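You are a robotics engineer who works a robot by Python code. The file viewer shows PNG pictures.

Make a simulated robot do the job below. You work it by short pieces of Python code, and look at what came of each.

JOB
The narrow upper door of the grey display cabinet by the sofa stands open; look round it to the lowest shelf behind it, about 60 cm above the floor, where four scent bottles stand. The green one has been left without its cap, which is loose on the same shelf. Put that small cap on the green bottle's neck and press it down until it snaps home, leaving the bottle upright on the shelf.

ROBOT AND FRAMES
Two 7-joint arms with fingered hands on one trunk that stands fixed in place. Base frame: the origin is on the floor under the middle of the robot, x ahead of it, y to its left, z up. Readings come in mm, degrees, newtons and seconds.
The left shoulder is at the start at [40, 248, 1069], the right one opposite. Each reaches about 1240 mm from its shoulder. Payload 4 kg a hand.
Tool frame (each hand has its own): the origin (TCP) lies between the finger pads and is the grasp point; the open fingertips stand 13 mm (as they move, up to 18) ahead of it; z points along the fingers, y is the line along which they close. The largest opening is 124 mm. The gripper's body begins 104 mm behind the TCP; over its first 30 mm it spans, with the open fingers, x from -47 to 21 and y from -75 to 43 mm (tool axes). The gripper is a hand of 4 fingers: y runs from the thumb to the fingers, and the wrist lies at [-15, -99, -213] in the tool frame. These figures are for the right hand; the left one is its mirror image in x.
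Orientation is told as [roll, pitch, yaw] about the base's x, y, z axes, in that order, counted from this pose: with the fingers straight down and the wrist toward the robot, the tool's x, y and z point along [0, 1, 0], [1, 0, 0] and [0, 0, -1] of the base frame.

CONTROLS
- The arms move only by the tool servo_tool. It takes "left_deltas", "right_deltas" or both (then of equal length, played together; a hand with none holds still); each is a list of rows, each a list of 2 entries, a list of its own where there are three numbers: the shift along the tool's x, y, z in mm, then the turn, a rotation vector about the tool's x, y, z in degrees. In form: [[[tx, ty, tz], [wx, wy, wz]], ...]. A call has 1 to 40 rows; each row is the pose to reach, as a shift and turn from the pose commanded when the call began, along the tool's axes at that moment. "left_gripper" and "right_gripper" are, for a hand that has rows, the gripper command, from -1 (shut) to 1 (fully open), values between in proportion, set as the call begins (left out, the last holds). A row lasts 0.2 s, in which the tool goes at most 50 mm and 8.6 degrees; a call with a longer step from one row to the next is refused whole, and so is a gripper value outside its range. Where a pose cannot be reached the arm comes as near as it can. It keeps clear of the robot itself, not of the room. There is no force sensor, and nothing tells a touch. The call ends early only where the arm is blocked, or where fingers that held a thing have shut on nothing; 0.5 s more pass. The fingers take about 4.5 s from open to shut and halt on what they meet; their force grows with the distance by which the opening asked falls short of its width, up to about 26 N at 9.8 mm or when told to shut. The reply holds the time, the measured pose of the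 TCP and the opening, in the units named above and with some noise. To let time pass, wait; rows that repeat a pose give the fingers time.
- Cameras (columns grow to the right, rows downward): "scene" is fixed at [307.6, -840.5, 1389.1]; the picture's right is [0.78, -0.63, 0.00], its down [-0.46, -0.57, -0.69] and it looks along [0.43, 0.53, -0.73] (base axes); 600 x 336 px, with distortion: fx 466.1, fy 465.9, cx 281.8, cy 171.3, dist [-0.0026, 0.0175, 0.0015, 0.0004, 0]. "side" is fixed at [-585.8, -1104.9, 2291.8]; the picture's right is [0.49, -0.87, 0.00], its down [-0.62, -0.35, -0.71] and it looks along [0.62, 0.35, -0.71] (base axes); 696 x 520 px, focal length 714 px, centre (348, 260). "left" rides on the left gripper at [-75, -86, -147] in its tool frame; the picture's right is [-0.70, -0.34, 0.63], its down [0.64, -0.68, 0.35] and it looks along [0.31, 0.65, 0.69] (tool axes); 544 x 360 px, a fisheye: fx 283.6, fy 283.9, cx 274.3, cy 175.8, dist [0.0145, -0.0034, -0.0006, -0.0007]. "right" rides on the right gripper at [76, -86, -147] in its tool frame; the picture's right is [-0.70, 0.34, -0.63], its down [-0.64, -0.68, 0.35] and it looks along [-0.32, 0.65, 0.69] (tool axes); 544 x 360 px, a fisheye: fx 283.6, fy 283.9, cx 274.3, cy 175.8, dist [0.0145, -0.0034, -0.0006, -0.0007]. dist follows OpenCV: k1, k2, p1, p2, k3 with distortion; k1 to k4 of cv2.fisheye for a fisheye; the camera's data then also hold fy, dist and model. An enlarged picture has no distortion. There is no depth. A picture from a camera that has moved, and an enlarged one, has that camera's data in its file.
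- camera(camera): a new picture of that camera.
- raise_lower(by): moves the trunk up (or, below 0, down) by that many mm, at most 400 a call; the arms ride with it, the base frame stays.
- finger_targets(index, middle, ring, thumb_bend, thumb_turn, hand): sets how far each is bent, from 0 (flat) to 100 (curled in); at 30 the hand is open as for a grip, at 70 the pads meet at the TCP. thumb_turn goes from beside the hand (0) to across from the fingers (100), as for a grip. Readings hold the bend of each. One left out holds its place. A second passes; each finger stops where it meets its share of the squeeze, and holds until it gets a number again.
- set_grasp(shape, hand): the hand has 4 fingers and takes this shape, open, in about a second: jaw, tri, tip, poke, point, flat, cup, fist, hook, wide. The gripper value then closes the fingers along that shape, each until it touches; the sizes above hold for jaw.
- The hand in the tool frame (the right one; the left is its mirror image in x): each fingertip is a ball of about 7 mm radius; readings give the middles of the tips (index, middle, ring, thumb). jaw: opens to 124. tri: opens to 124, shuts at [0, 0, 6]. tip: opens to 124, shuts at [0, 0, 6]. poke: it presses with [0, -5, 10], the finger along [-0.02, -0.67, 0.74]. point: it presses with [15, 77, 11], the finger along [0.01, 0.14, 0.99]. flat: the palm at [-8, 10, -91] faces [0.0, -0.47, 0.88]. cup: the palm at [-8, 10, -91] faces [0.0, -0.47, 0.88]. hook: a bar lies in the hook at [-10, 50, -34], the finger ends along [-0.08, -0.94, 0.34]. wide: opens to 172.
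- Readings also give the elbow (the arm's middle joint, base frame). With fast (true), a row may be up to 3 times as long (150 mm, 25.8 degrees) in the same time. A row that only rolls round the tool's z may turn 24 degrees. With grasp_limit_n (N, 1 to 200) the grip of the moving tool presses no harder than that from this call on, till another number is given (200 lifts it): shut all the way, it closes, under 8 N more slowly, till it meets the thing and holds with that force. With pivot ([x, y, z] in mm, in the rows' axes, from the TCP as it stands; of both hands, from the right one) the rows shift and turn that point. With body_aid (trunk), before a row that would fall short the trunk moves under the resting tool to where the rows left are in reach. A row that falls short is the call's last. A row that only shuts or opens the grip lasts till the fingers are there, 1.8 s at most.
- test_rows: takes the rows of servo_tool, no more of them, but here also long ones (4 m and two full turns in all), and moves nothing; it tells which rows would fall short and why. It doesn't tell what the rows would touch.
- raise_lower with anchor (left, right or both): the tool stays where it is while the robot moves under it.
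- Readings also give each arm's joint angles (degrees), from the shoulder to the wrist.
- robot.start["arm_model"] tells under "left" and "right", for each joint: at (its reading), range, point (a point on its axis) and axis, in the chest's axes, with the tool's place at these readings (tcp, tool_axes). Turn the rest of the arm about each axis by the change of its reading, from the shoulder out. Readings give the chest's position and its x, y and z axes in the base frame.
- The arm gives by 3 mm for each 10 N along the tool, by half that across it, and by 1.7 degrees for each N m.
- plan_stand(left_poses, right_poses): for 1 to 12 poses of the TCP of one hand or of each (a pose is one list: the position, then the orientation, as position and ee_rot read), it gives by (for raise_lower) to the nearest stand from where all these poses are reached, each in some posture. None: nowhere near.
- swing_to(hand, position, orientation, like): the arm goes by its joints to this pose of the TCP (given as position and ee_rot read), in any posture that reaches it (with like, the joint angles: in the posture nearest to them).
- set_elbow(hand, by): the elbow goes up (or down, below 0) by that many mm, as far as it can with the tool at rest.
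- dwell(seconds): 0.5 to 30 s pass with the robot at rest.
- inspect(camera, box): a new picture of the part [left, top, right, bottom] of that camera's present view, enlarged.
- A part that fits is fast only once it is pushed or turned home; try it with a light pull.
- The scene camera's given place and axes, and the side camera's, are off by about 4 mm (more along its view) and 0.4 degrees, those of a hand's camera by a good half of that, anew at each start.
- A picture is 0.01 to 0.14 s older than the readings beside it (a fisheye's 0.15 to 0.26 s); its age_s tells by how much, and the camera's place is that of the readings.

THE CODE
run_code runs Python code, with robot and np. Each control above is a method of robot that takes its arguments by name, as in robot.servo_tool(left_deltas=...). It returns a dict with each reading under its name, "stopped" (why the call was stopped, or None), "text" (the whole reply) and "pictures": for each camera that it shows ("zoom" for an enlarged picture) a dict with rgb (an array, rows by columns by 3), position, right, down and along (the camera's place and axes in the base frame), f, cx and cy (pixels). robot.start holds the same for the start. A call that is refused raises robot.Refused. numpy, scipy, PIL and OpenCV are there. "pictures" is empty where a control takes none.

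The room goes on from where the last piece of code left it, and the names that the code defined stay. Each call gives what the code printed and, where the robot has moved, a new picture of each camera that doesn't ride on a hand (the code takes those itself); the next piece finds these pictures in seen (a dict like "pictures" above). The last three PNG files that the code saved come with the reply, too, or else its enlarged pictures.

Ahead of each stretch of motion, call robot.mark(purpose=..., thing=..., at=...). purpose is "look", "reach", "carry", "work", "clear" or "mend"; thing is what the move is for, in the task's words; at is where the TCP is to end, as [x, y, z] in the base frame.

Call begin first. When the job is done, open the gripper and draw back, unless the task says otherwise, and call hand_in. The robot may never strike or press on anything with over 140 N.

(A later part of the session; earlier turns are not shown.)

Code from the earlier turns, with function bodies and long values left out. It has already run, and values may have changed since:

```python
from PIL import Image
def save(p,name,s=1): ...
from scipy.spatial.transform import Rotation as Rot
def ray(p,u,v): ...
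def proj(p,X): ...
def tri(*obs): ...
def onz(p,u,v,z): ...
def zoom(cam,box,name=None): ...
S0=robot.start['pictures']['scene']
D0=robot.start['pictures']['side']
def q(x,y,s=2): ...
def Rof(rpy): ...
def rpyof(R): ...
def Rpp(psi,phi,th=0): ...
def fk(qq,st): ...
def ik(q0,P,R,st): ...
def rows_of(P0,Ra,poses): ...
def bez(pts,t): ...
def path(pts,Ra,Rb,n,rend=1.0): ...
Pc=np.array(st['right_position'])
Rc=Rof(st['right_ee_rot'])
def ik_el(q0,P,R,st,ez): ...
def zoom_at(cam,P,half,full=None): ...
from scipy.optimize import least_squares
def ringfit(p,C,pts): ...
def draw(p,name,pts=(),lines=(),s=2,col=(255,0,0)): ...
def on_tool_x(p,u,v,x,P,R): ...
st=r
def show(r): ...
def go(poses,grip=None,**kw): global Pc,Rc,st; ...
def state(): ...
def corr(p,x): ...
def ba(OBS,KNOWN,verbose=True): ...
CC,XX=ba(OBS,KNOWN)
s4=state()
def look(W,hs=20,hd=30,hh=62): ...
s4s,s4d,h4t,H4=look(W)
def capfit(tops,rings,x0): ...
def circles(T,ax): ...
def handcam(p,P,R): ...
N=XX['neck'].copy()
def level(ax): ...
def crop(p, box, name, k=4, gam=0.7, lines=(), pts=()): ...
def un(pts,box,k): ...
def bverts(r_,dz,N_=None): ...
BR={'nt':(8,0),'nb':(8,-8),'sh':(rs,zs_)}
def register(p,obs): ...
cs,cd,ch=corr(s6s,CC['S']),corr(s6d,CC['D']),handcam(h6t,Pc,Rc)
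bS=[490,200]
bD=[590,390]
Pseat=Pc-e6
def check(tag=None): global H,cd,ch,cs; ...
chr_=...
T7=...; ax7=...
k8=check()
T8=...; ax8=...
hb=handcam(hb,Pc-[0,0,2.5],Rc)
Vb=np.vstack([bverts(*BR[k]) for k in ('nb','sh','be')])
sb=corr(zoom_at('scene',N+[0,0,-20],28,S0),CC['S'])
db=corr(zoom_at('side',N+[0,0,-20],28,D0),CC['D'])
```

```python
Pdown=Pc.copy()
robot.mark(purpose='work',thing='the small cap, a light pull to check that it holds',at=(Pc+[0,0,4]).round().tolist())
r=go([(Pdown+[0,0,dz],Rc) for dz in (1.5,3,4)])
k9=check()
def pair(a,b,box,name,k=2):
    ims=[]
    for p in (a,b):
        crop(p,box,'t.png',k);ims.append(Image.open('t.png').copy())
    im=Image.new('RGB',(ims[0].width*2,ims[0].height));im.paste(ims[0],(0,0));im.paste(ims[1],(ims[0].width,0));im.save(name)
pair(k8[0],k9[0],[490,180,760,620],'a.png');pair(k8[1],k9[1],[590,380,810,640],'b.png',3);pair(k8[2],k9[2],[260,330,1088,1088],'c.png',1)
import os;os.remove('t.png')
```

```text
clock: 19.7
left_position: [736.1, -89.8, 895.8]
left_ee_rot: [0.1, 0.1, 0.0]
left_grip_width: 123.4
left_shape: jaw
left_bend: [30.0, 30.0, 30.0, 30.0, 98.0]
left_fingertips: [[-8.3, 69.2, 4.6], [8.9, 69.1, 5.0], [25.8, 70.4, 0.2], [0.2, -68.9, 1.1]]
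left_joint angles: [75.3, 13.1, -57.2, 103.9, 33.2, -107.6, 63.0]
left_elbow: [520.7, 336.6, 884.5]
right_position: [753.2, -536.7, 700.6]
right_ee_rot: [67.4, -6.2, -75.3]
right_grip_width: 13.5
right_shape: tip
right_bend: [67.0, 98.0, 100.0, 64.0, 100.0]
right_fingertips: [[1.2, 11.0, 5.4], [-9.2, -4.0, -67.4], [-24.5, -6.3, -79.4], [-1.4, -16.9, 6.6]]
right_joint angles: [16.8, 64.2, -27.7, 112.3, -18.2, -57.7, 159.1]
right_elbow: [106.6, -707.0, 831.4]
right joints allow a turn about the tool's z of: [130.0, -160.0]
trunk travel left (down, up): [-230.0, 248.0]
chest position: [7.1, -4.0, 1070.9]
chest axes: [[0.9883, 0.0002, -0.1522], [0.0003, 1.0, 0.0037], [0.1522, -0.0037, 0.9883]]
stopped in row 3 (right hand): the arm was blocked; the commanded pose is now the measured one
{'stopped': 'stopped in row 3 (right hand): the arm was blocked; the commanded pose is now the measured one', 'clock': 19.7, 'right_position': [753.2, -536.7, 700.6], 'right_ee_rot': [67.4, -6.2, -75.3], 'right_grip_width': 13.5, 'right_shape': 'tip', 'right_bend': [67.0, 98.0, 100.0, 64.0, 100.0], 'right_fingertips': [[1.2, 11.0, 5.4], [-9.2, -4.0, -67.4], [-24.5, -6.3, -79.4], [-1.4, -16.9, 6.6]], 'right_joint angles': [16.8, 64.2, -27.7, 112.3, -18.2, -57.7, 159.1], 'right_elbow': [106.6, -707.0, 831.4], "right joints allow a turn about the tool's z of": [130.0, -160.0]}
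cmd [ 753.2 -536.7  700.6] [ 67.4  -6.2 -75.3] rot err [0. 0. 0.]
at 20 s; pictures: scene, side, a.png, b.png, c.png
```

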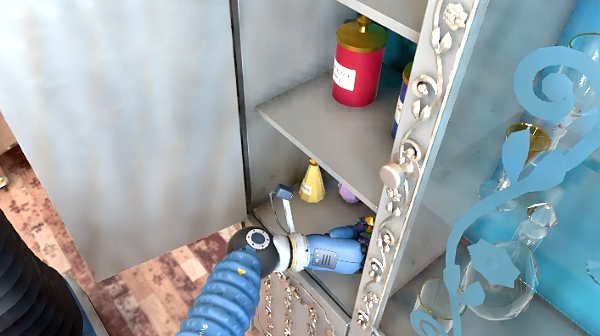

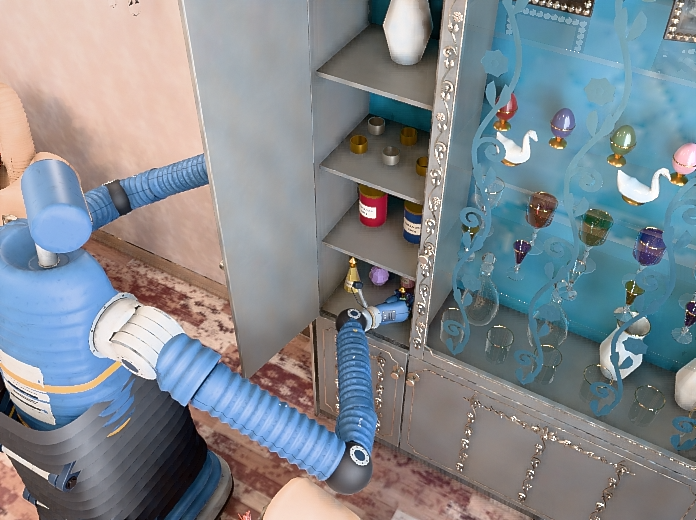

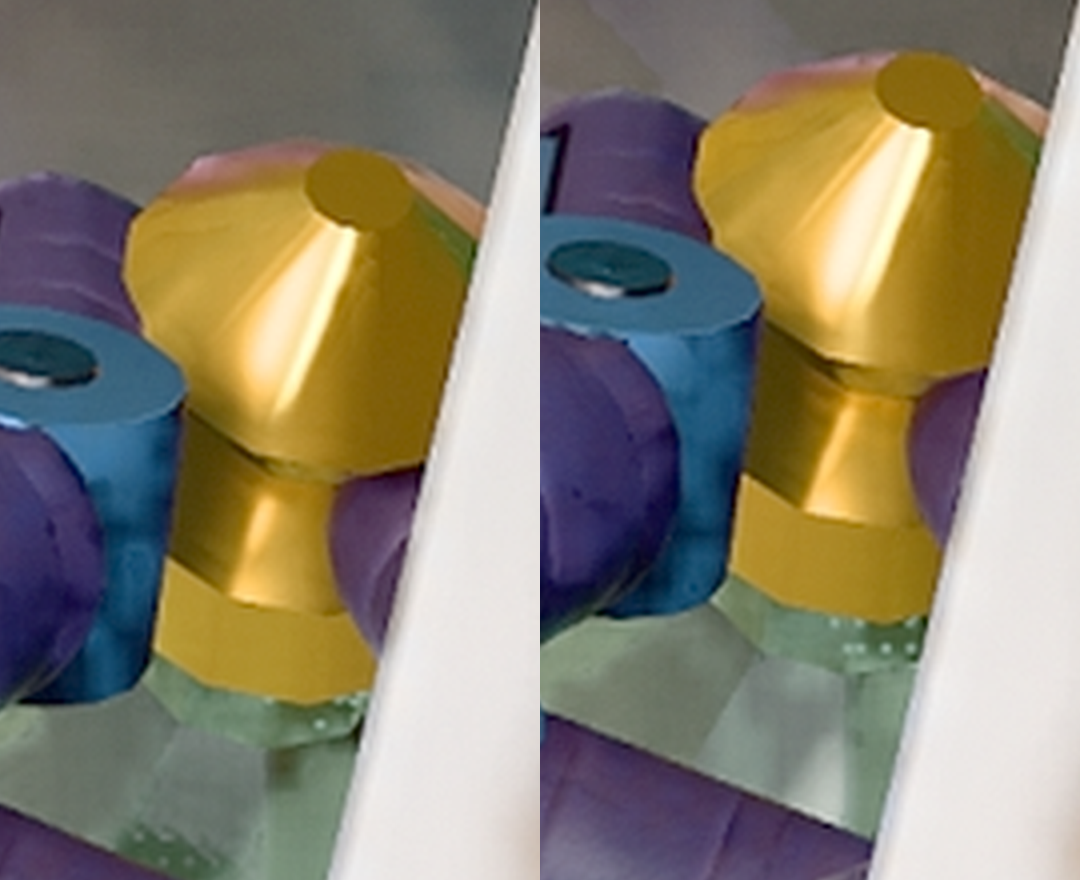

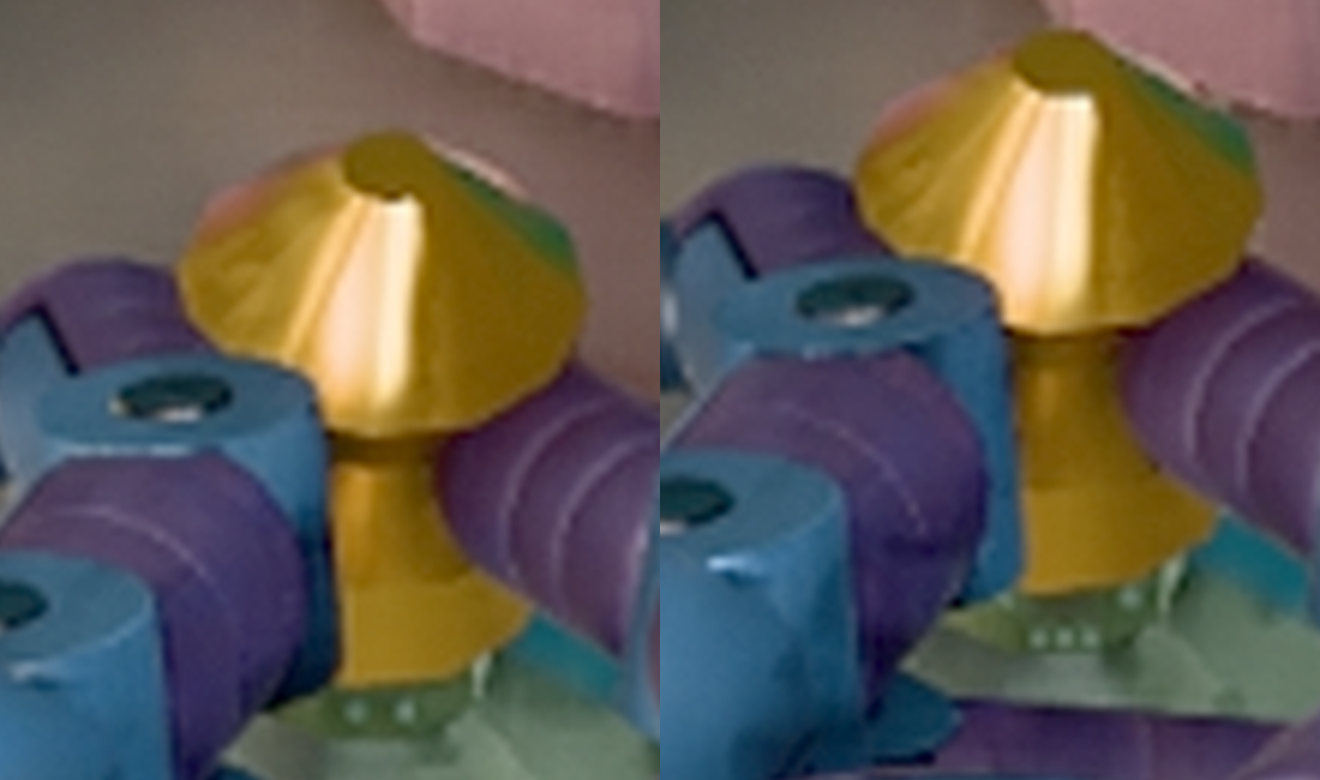

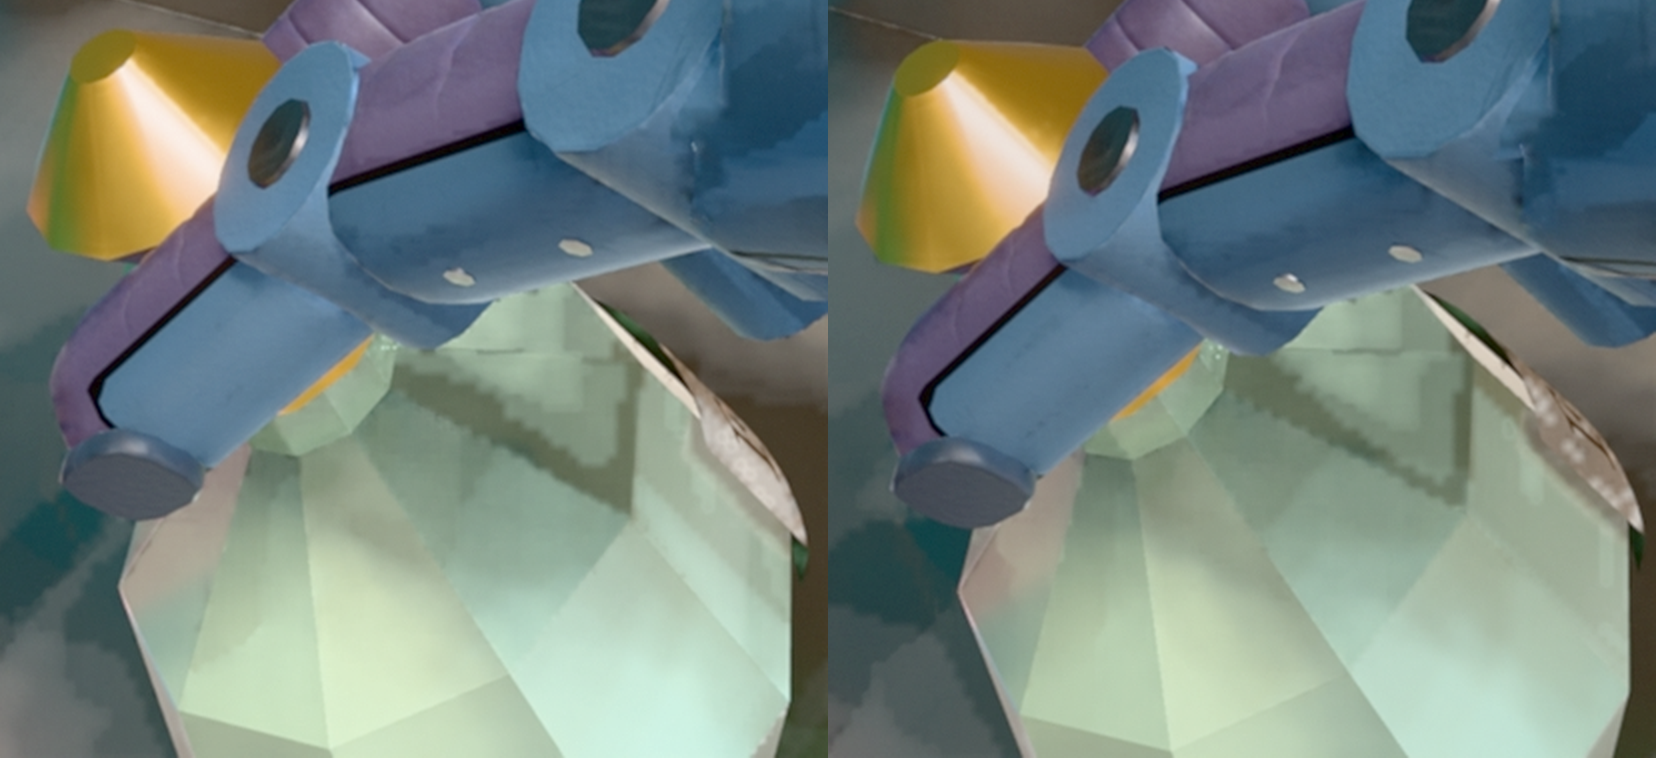

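```python
z=zoom('side',[280,433,396,520]);save(z,'a.png',2)
z2_=zoom('right',[280,20,460,200]);save(z2_,'b.png',2)
bS9=[490,180];bD9=[590,380]
T9,ax9=capfit([(k9[0],*un([(930-540,91)],bS9,2)[0],.15),(k9[1],*un([(1063-660,62)],bD9,3)[0],.3)],
 [(k9[0],'dia',un([(770-540,72),(705-540,132),(694-540,186),(828-540,358),(925-540,378)],bS9,2),.3),
  (k9[0],'st',un([(803-540,510),(897-540,527)],bS9,2),.3),(k9[0],'sb',un([(780-540,603),(872-540,622)],bS9,2),.2),
  (k9[1],'dia',un([(852-660,165),(1263-660,200),(1238-660,262),(1140-660,318)],bD9,3),.4),(k9[1],'sb',un([(1125-660,585),(1205-660,540)],bD9,3),.4)],N+[0,0,40])
print(T9-T8, T9-32*ax9-N)
H9=H
print('cam moved',H9['position']-k8[2]['position'])
print('index PIP',tri((corr(s4s,CC['S']),*q(855,561)),(corr(s4d,CC['D']),*q(925,569))))
X=tri((corr(s4s,CC['S']),*q(855,561)),(corr(s4d,CC['D']),*q(925,569)))[0];t=s4['R'].T@(X-s4['P']);print(t,Pc+Rc@t)
p,R_,pts=fk(st['right_joint angles'],st);print(p,pts.round())
```

```text
top [ 763.32 -533.11  715.73] tilt xy deg [2.7 3.2] sd [0.86 0.53 1.22] [0.7 0.6] bottom [ 761.83 -534.89  683.81] maxres 1.0
[2.00259046 0.82645778 6.52222708] [ 1.77261536 -4.42656707  7.08940365]
cam moved [-0.13108167 -3.05853855  6.71998013]
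index PIP (array([ 705.8, -496.7,  649.2]), [0.2, 0.2])
[  9.85909753  43.52422078 -37.77804125] [ 733.46201576 -583.97478765  728.78237803]
[ 751.46457304 -534.18068869  709.1890937 ] [[  42. -162. 1067.]
 [  42. -248. 1067.]
 [  52. -388. 1000.]
 [ 109. -709.  833.]
 [ 254. -655.  799.]
 [ 529. -483.  765.]
 [ 577. -506.  752.]]
at 20 s; pictures: a.png, b.png
```

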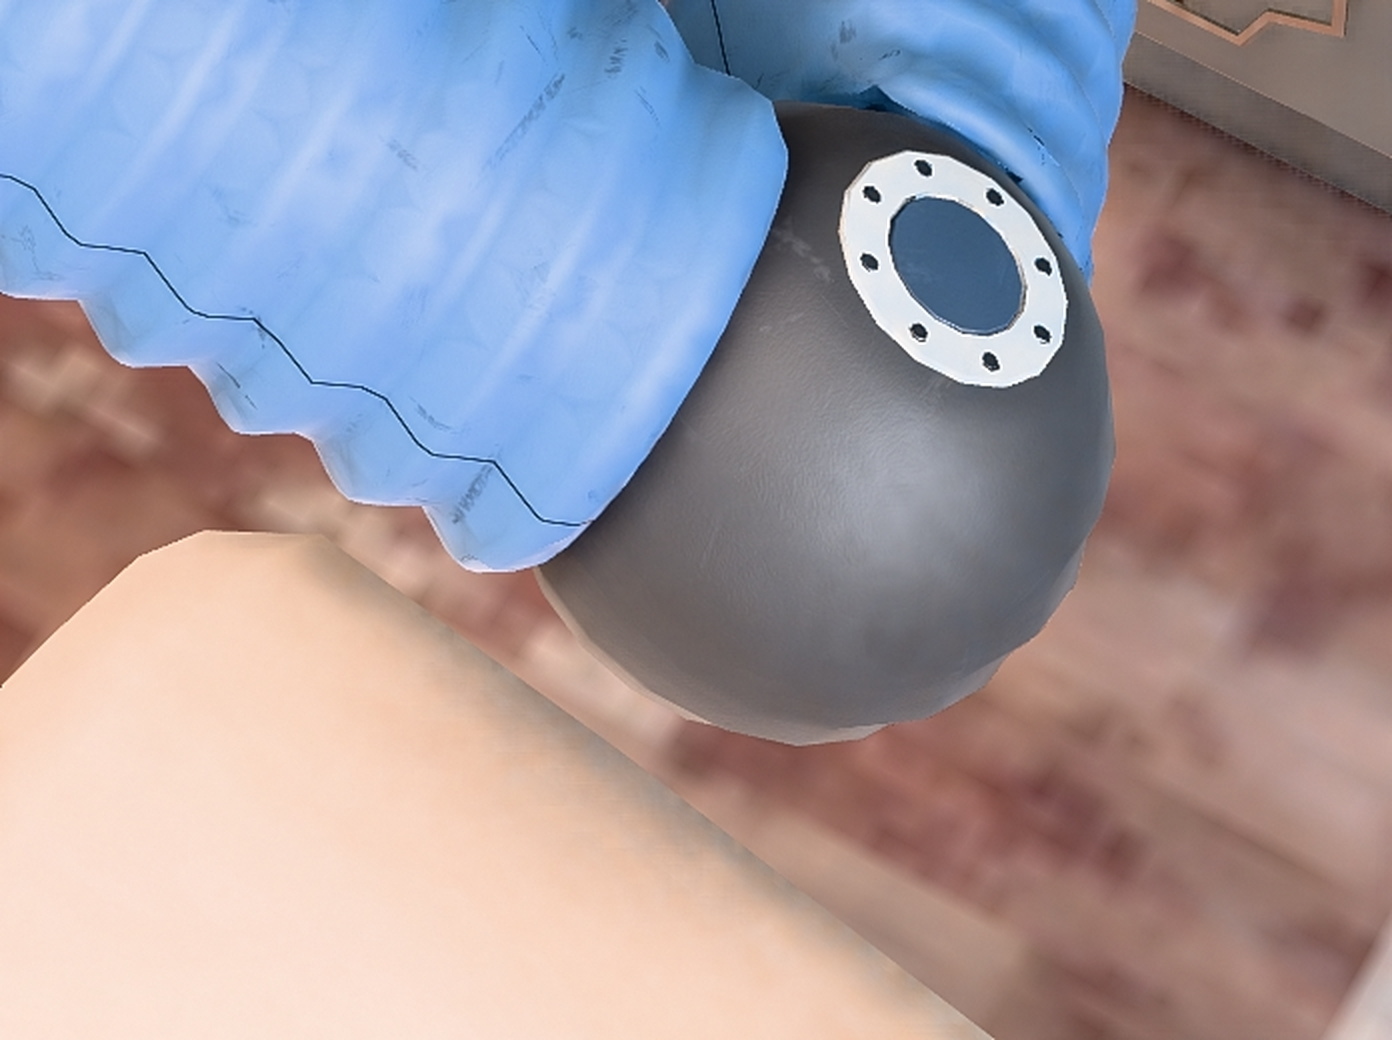

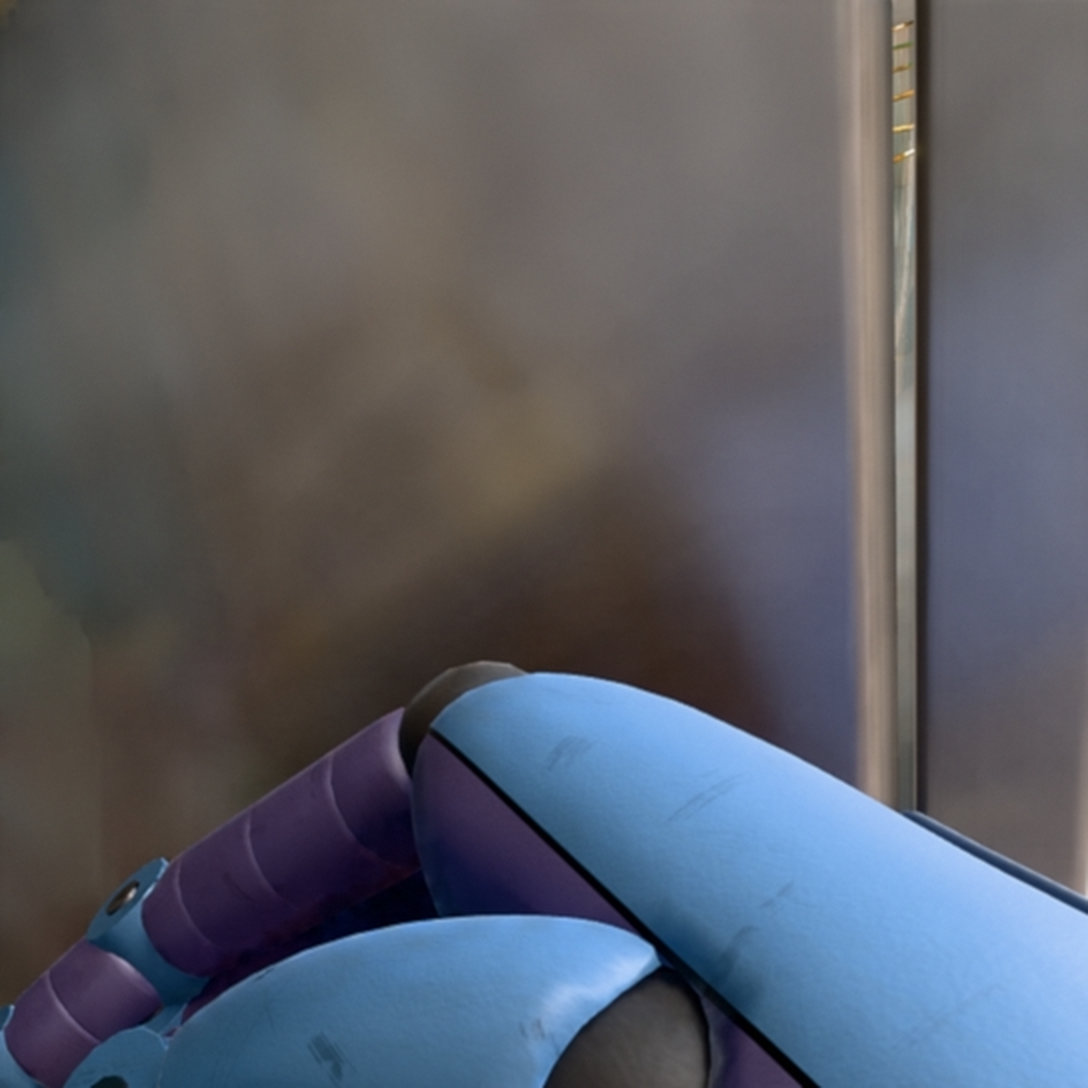

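```python
Q=[[39.6,76.7,-65.1,122.0,-12.8,-61.5,172.1],[35.5,69.0,-59.3,115.2,-14.0,-60.0,167.9],[33.8,68.5,-57.3,115.0,-14.2,-59.7,167.3],[31.7,70.8,-45.4,113.3,-7.3,-61.7,160.1],[24.0,68.2,-39.1,111.9,-18.4,-59.6,166.3],[16.7,63.3,-28.5,111.6,-19.2,-57.7,160.2],[17.1,63.9,-29.0,111.7,-19.1,-57.6,160.6],st['right_joint angles']]
for a_,b_,n in zip(Q,Q[1:],[7,5,13,5,5,3,3]):
    P,R_,pb=fk(b_,robot.start);c_=ik(a_,P,R_,robot.start);pc=fk(c_,robot.start)[2]
    print(n,'rows: q7 free',c_[6].round(1),'real',b_[6],'elbow drift',(pb[3]-pc[3]).round(),'fk',P.round(1))
```

```text
7 rows: q7 free 170.3 real 167.9 elbow drift [-10.   3. -14.] fk [ 712.2 -444.4  631.6]
5 rows: q7 free 168.1 real 167.3 elbow drift [-3.  1. -5.] fk [ 712.8 -444.3  630. ]
13 rows: q7 free 163.5 real 160.1 elbow drift [-10.   5. -22.] fk [ 749.8 -528.   708.4]
5 rows: q7 free 169.0 real 166.3 elbow drift [ -8.   5. -17.] fk [ 749.  -532.5  702.3]
5 rows: q7 free 166.6 real 160.2 elbow drift [-18.  16. -40.] fk [ 749.9 -531.4  699.3]
3 rows: q7 free 160.2 real 160.6 elbow drift [ 1. -1.  3.] fk [ 750.2 -532.4  702.5]
3 rows: q7 free 159.9 real 159.1 elbow drift [-2.  2. -5.] fk [ 750.6 -535.   713.7]
at 20 s; pictures: none, as the robot has not moved
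```

```python
robot.mark(purpose='carry',thing='the capped green bottle, back down on the shelf',at=(Pc-[0,0,7]).round().tolist())
st=robot.set_elbow(hand='right',by=55);print(st['text'])
k10=check()
pair(k9[0],k10[0],[490,180,760,620],'a.png');pair(k9[1],k10[1],[590,380,810,640],'b.png',3);pair(k9[2],k10[2],[260,330,1088,1088],'c.png',1);os.remove('t.png')
```

```text
clock: 21.2
left_position: [736.8, -89.6, 896.4]
left_ee_rot: [0.1, 0.1, -0.1]
left_grip_width: 123.4
left_shape: jaw
left_bend: [30.0, 30.0, 30.0, 30.0, 98.0]
left_fingertips: [[-8.3, 69.2, 4.6], [8.9, 69.1, 5.0], [25.8, 70.4, 0.2], [0.2, -68.9, 1.1]]
left_joint angles: [75.2, 13.1, -57.2, 104.0, 33.2, -107.6, 63.0]
left_elbow: [520.7, 336.6, 884.5]
right_position: [754.0, -536.9, 701.6]
right_ee_rot: [67.4, -6.3, -75.5]
right_grip_width: 11.6
right_shape: tip
right_bend: [67.0, 98.0, 100.0, 65.0, 100.0]
right_fingertips: [[-1.4, 11.0, 4.5], [-8.0, -4.1, -67.1], [-24.5, -6.3, -79.4], [-0.2, -15.0, 7.1]]
right_joint angles: [27.0, 69.8, -42.3, 112.3, -18.1, -60.1, 167.5]
right_elbow: [130.4, -730.4, 882.5]
trunk travel left (down, up): [-230.0, 248.0]
chest position: [6.9, -3.9, 1071.1]
chest axes: [[0.9884, 0.0004, -0.1517], [0.0002, 1.0, 0.0035], [0.1517, -0.0035, 0.9884]]
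at 21 s; pictures: scene, side, a.png, b.png, c.png
```

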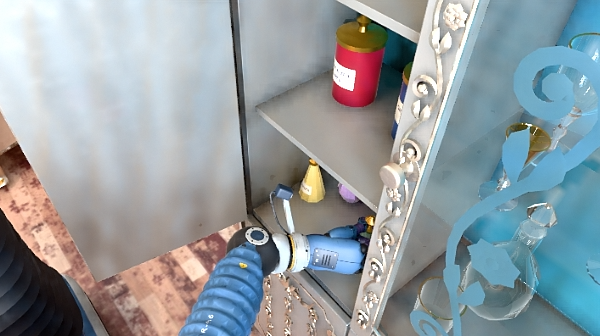

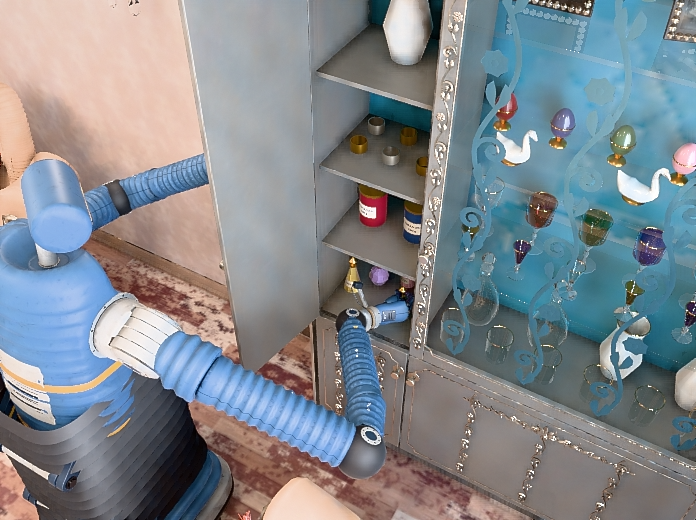

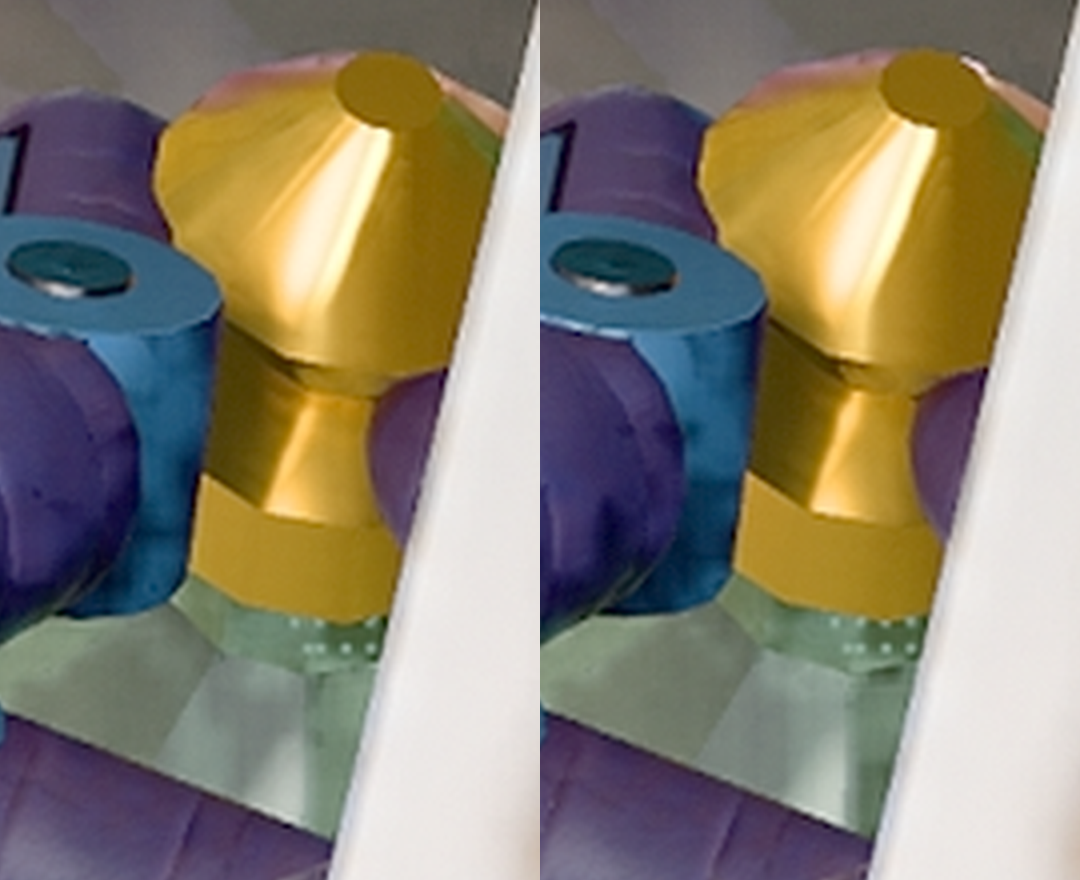

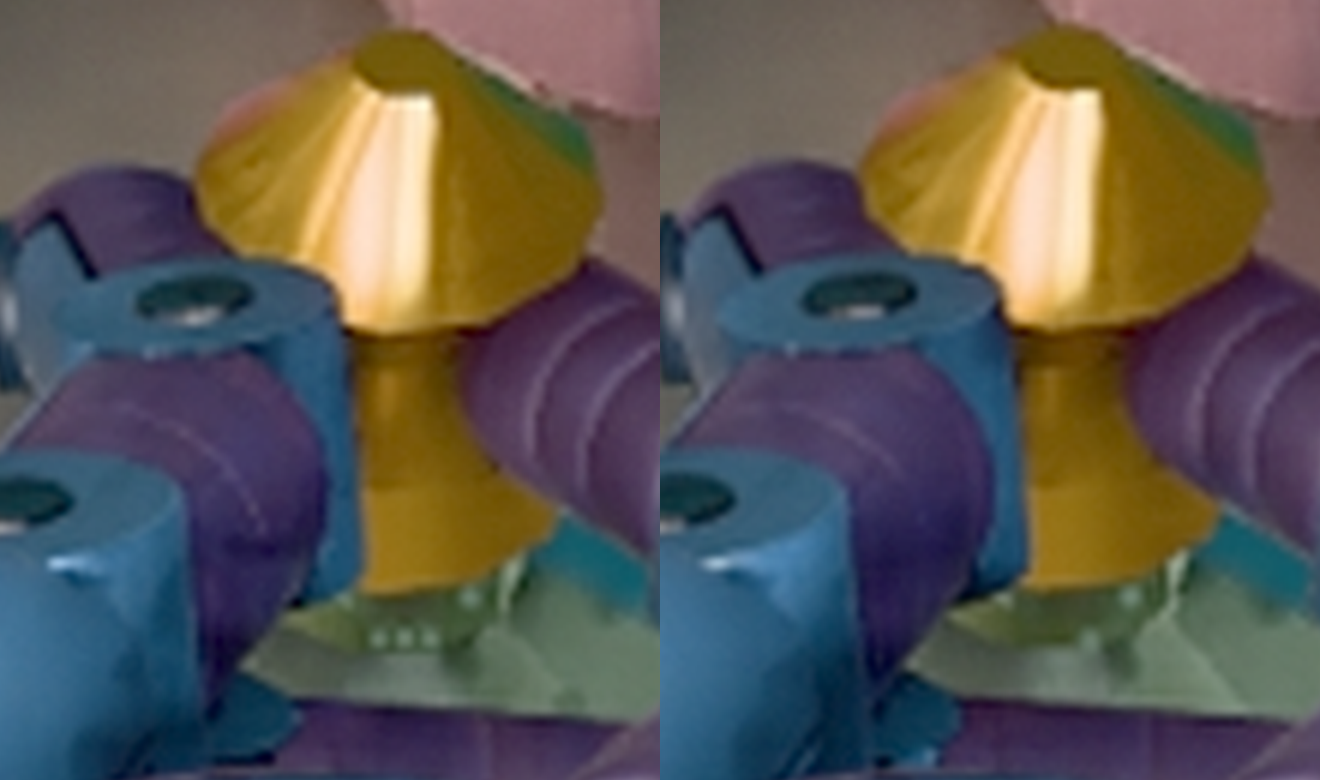

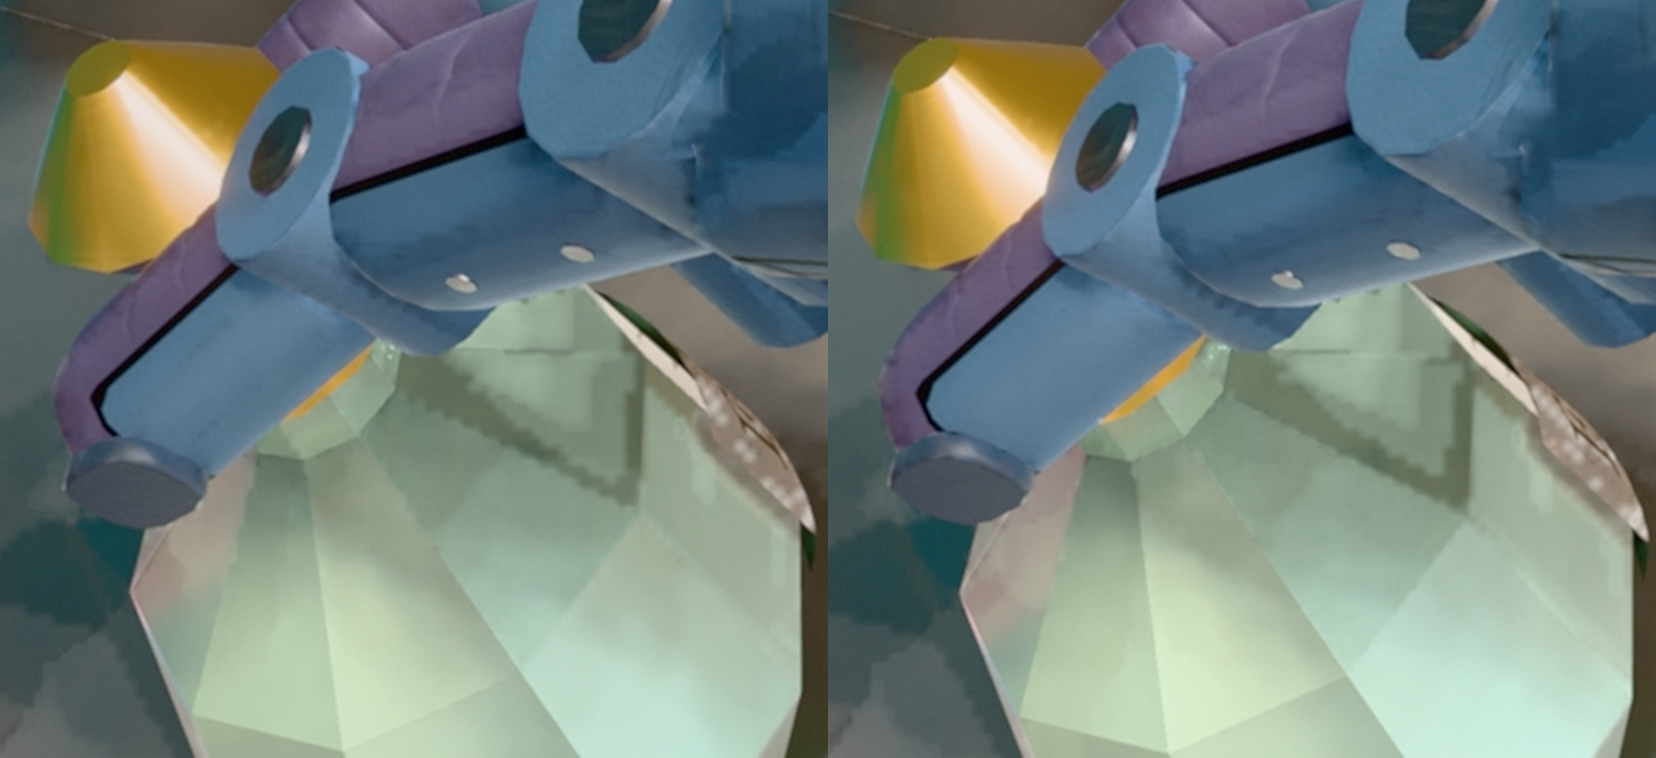

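```python
hb=zoom_at('right',N+[0,-4,-20],70,H);save(hb,'c.png',2)
```

```text
at 21 s; pictures: c.png
```

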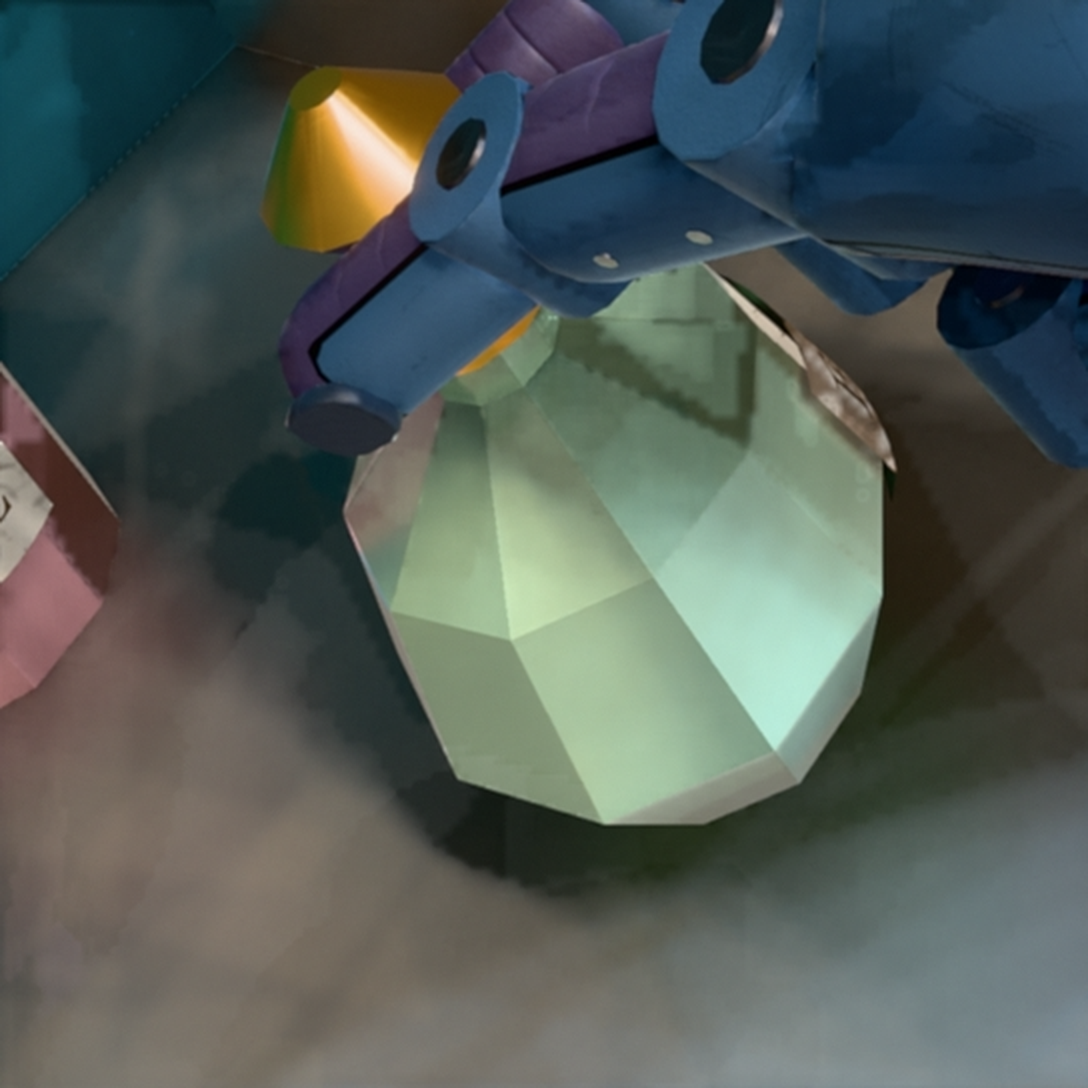

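```python
def botfit(p,obs,N0):
    def model(x,k): return x[:3]+Rot.from_rotvec(np.radians(x[3:])).apply(bverts(*BR[k],N_=np.zeros(3)))
    x=np.r_[N0,0,0,0]
    for it in range(4):
        idx={k:[np.argmin(np.linalg.norm(proj(p,model(x,k))-np.array(q(*pt)),axis=1)) for pt in pts] for k,pts in obs.items()}
        f=lambda x:np.concatenate([(proj(p,model(x,k)[idx[k]])-np.array([q(*pt) for pt in pts])).ravel() for k,pts in obs.items()])
        s=least_squares(f,x,loss='soft_l1');x=s.x
    ax=Rot.from_rotvec(np.radians(x[3:])).apply([0,0,1.])
    print('neck',x[:3].round(1),'lean',np.degrees(ax[:2]).round(1),'turn',x[5].round(1),'maxres',np.abs(s.fun).max().round(1));return x[:3],ax
Nb,axb=botfit(hb,{'nb':[(444,400),(482,405),(526,386),(554,352)],'sh':[(343,513),(391,611),(512,639),(653,577),(749,450)],'be':[(459,779),(606,824),(776,751),(882,596)]},N+[2,-5,7])
o,d=ray(hb,*q(315,89));w=Nb+32*axb-o;print('cap top off the seated place by',(w-d*(w@d)).round(2))
```

```text
neck [ 760.8 -537.   684.8] lean [2.1 3.1] turn 1.6 maxres 1.0
cap top off the seated place by [-0.14 -0.04 -0.17]
at 21 s; pictures: none, as the robot has not moved
```

```python
Nn=np.array([761.5,-535.5,684.2])
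Rn=level(axb)@Rc;Nt=Rc.T@(Nn-Pc);Pn=np.array([760.5,-532,676.7])-Rn@Nt
print(Pn,robot.test_rows(right_deltas=rows_of(Pc,Rc,[(Pn,Rn)]))['text'])
r=go(path([Pc,Pn+[0,0,5],Pn],Rc,Rn,4,rend=.75))
k11=check()
hb=zoom_at('right',N+[0,-2,-25],70,H);save(hb,'c.png',2)
```

```text
[ 751.59269392 -534.06798142  692.68978897] every row is in reach
right fingertips at the last pose, as now bent (base frame): [[759.0, -544.0, 692.0], [687.0, -545.0, 709.0], [669.0, -548.0, 698.0], [754.0, -518.0, 691.0]]
{'stopped': None, 'clock': 22.6, 'right_position': [752.0, -532.5, 694.1], 'right_ee_rot': [70.3, -3.7, -75.6], 'right_grip_width': 11.6, 'right_shape': 'tip', 'right_bend': [67.0, 98.0, 100.0, 65.0, 100.0], 'right_fingertips': [[-1.4, 11.0, 4.5], [-8.0, -4.1, -67.1], [-24.5, -6.3, -79.4], [-0.2, -15.0, 7.1]], 'right_joint angles': [19.0, 66.0, -33.0, 111.8, -20.9, -57.5, 167.9], 'right_elbow': [114.7, -715.3, 845.8], "right joints allow a turn about the tool's z of": [130.0, -160.0]}
cmd [ 751.6 -534.1  692.7] [ 70.3  -3.8 -75.5] rot err [ 0.08 -0.02 -0.05]
at 23 s; pictures: scene, side, a.png, b.png, c.png
```

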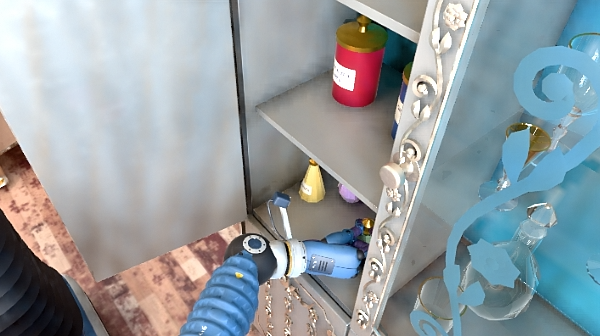

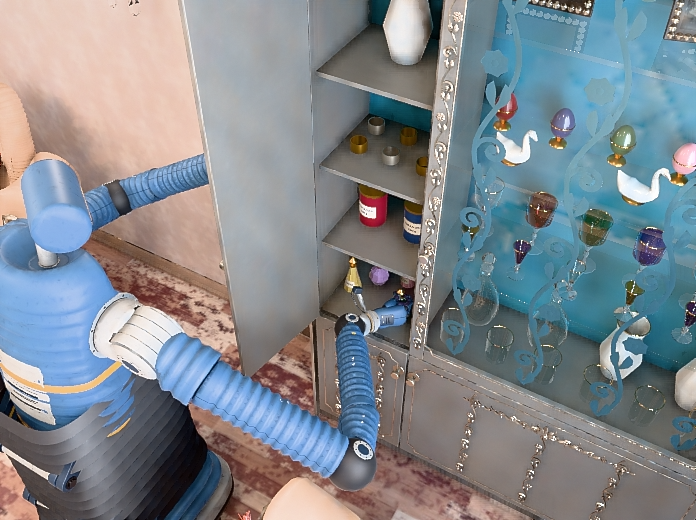

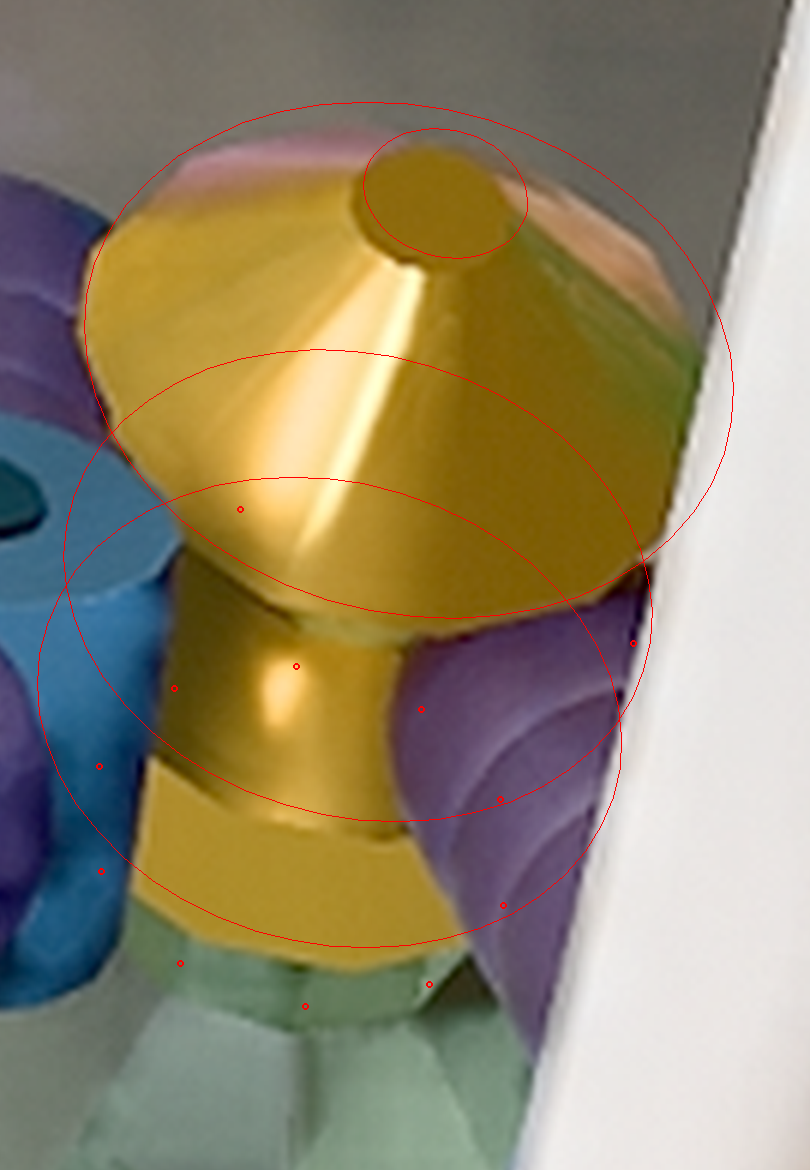

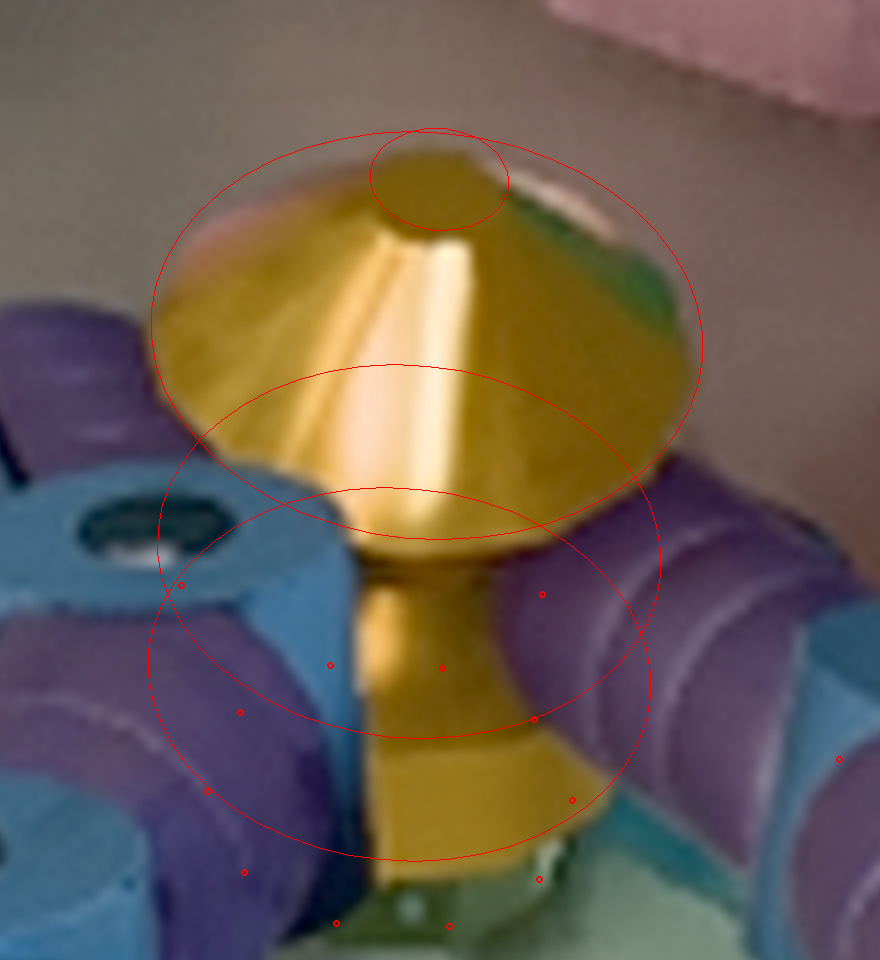

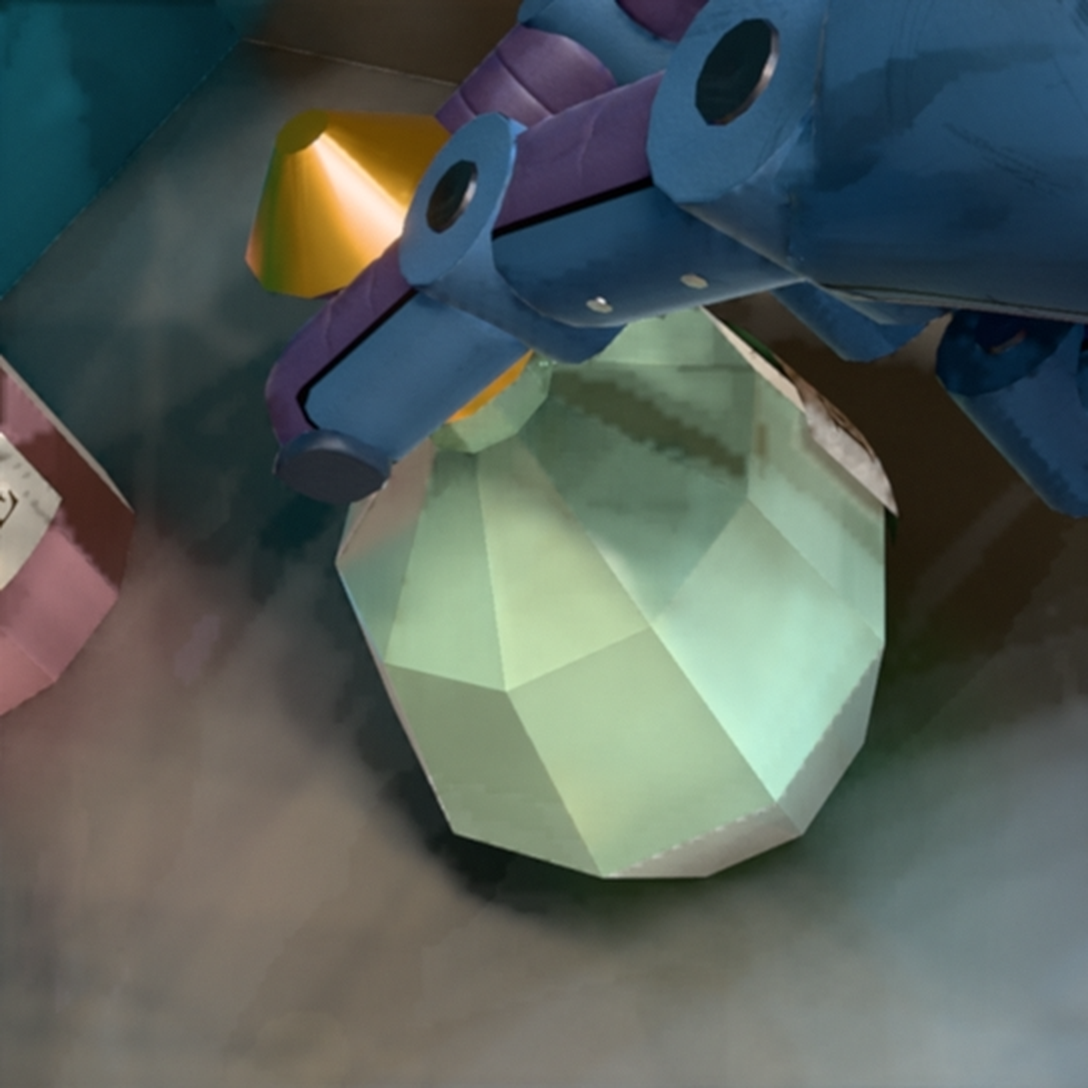

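```python
Pend=np.array([590,-505,735.]);Rend=Rpp(28,45)
hdir=np.r_[Rc[:2,2],0];hdir/=np.linalg.norm(hdir)
ps=path([Pc,Pc-45*hdir+[0,0,12],[680,-505,725],Pend],Rc,Rend,11)
qq=st['right_joint angles']
for P,R in ps:
    qq=ik(qq,P,R,st);pts=fk(qq,st)[2]
    print(P.round(),'elb',pts[3].round(),'q7',qq[6].round(),'cam',(P+R@[76,-86,-147]).round(),'kn',(P+R@[-30,47,-85]).round(),(P+R@[0,60,-40]).round())
print(robot.test_rows(right_deltas=rows_of(Pc,Rc,ps))['text'][:40])
robot.mark(purpose='clear',thing='the capped green bottle',at=Pend.tolist())
r=go([(Pc,Rc)],grip=-0.3)
k12=check()
```

```text
[ 749. -535.  694.] elb [ 113. -716.  850.] q7 168.0 cam [ 617. -472.  810.] kn [ 673. -603.  698.] [ 727. -601.  711.]
[ 740. -536.  696.] elb [ 109. -723.  864.] q7 167.0 cam [ 611. -474.  816.] kn [ 666. -605.  703.] [ 721. -602.  715.]
[ 729. -535.  700.] elb [ 104. -732.  885.] q7 165.0 cam [ 603. -476.  824.] kn [ 656. -606.  711.] [ 711. -602.  720.]
[ 714. -532.  705.] elb [  99. -741.  909.] q7 163.0 cam [ 594. -474.  835.] kn [ 645. -605.  720.] [ 700. -599.  727.]
[ 697. -527.  711.] elb [  95. -749.  935.] q7 161.0 cam [ 583. -470.  847.] kn [ 631. -601.  731.] [ 686. -594.  735.]
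[ 678. -520.  718.] elb [  90. -756.  963.] q7 158.0 cam [ 570. -465.  860.] kn [ 615. -596.  743.] [ 670. -587.  743.]
[ 656. -513.  724.] elb [  84. -762.  993.] q7 157.0 cam [ 555. -459.  871.] kn [ 597. -590.  753.] [ 652. -580.  750.]
[ 634. -508.  729.] elb [  78. -766. 1025.] q7 156.0 cam [ 539. -455.  880.] kn [ 578. -587.  762.] [ 632. -575.  756.]
[ 612. -506.  732.] elb [  73. -768. 1056.] q7 156.0 cam [ 523. -453.  887.] kn [ 559. -585.  768.] [ 613. -572.  760.]
[ 596. -505.  734.] elb [  70. -768. 1080.] q7 157.0 cam [ 510. -453.  891.] kn [ 546. -585.  772.] [ 599. -571.  762.]
[ 590. -505.  735.] elb [  69. -768. 1090.] q7 157.0 cam [ 505. -453.  893.] kn [ 540. -585.  774.] [ 593. -571.  763.]
every row is in reach
right fingertips a
{'stopped': None, 'clock': 24.4, 'right_position': [751.0, -533.2, 693.8], 'right_ee_rot': [70.5, -3.9, -75.6], 'right_grip_width': 44.7, 'right_shape': 'tip', 'right_bend': [56.0, 95.0, 95.0, 55.0, 100.0], 'right_fingertips': [[-0.1, 27.9, 4.9], [-9.4, -5.9, -60.9], [-23.8, -11.2, -66.5], [1.2, -30.3, 7.3]], 'right_joint angles': [19.1, 66.1, -33.1, 111.8, -20.9, -57.5, 167.9], 'right_elbow': [109.1, -717.4, 845.3], "right joints allow a turn about the tool's z of": [130.0, -160.0]}
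cmd [ 751.6 -534.1  692.7] [ 70.3  -3.8 -75.5] rot err [-0.07 -0.26 -0.04]
at 24 s; pictures: scene, side, a.png, b.png, c.png
```

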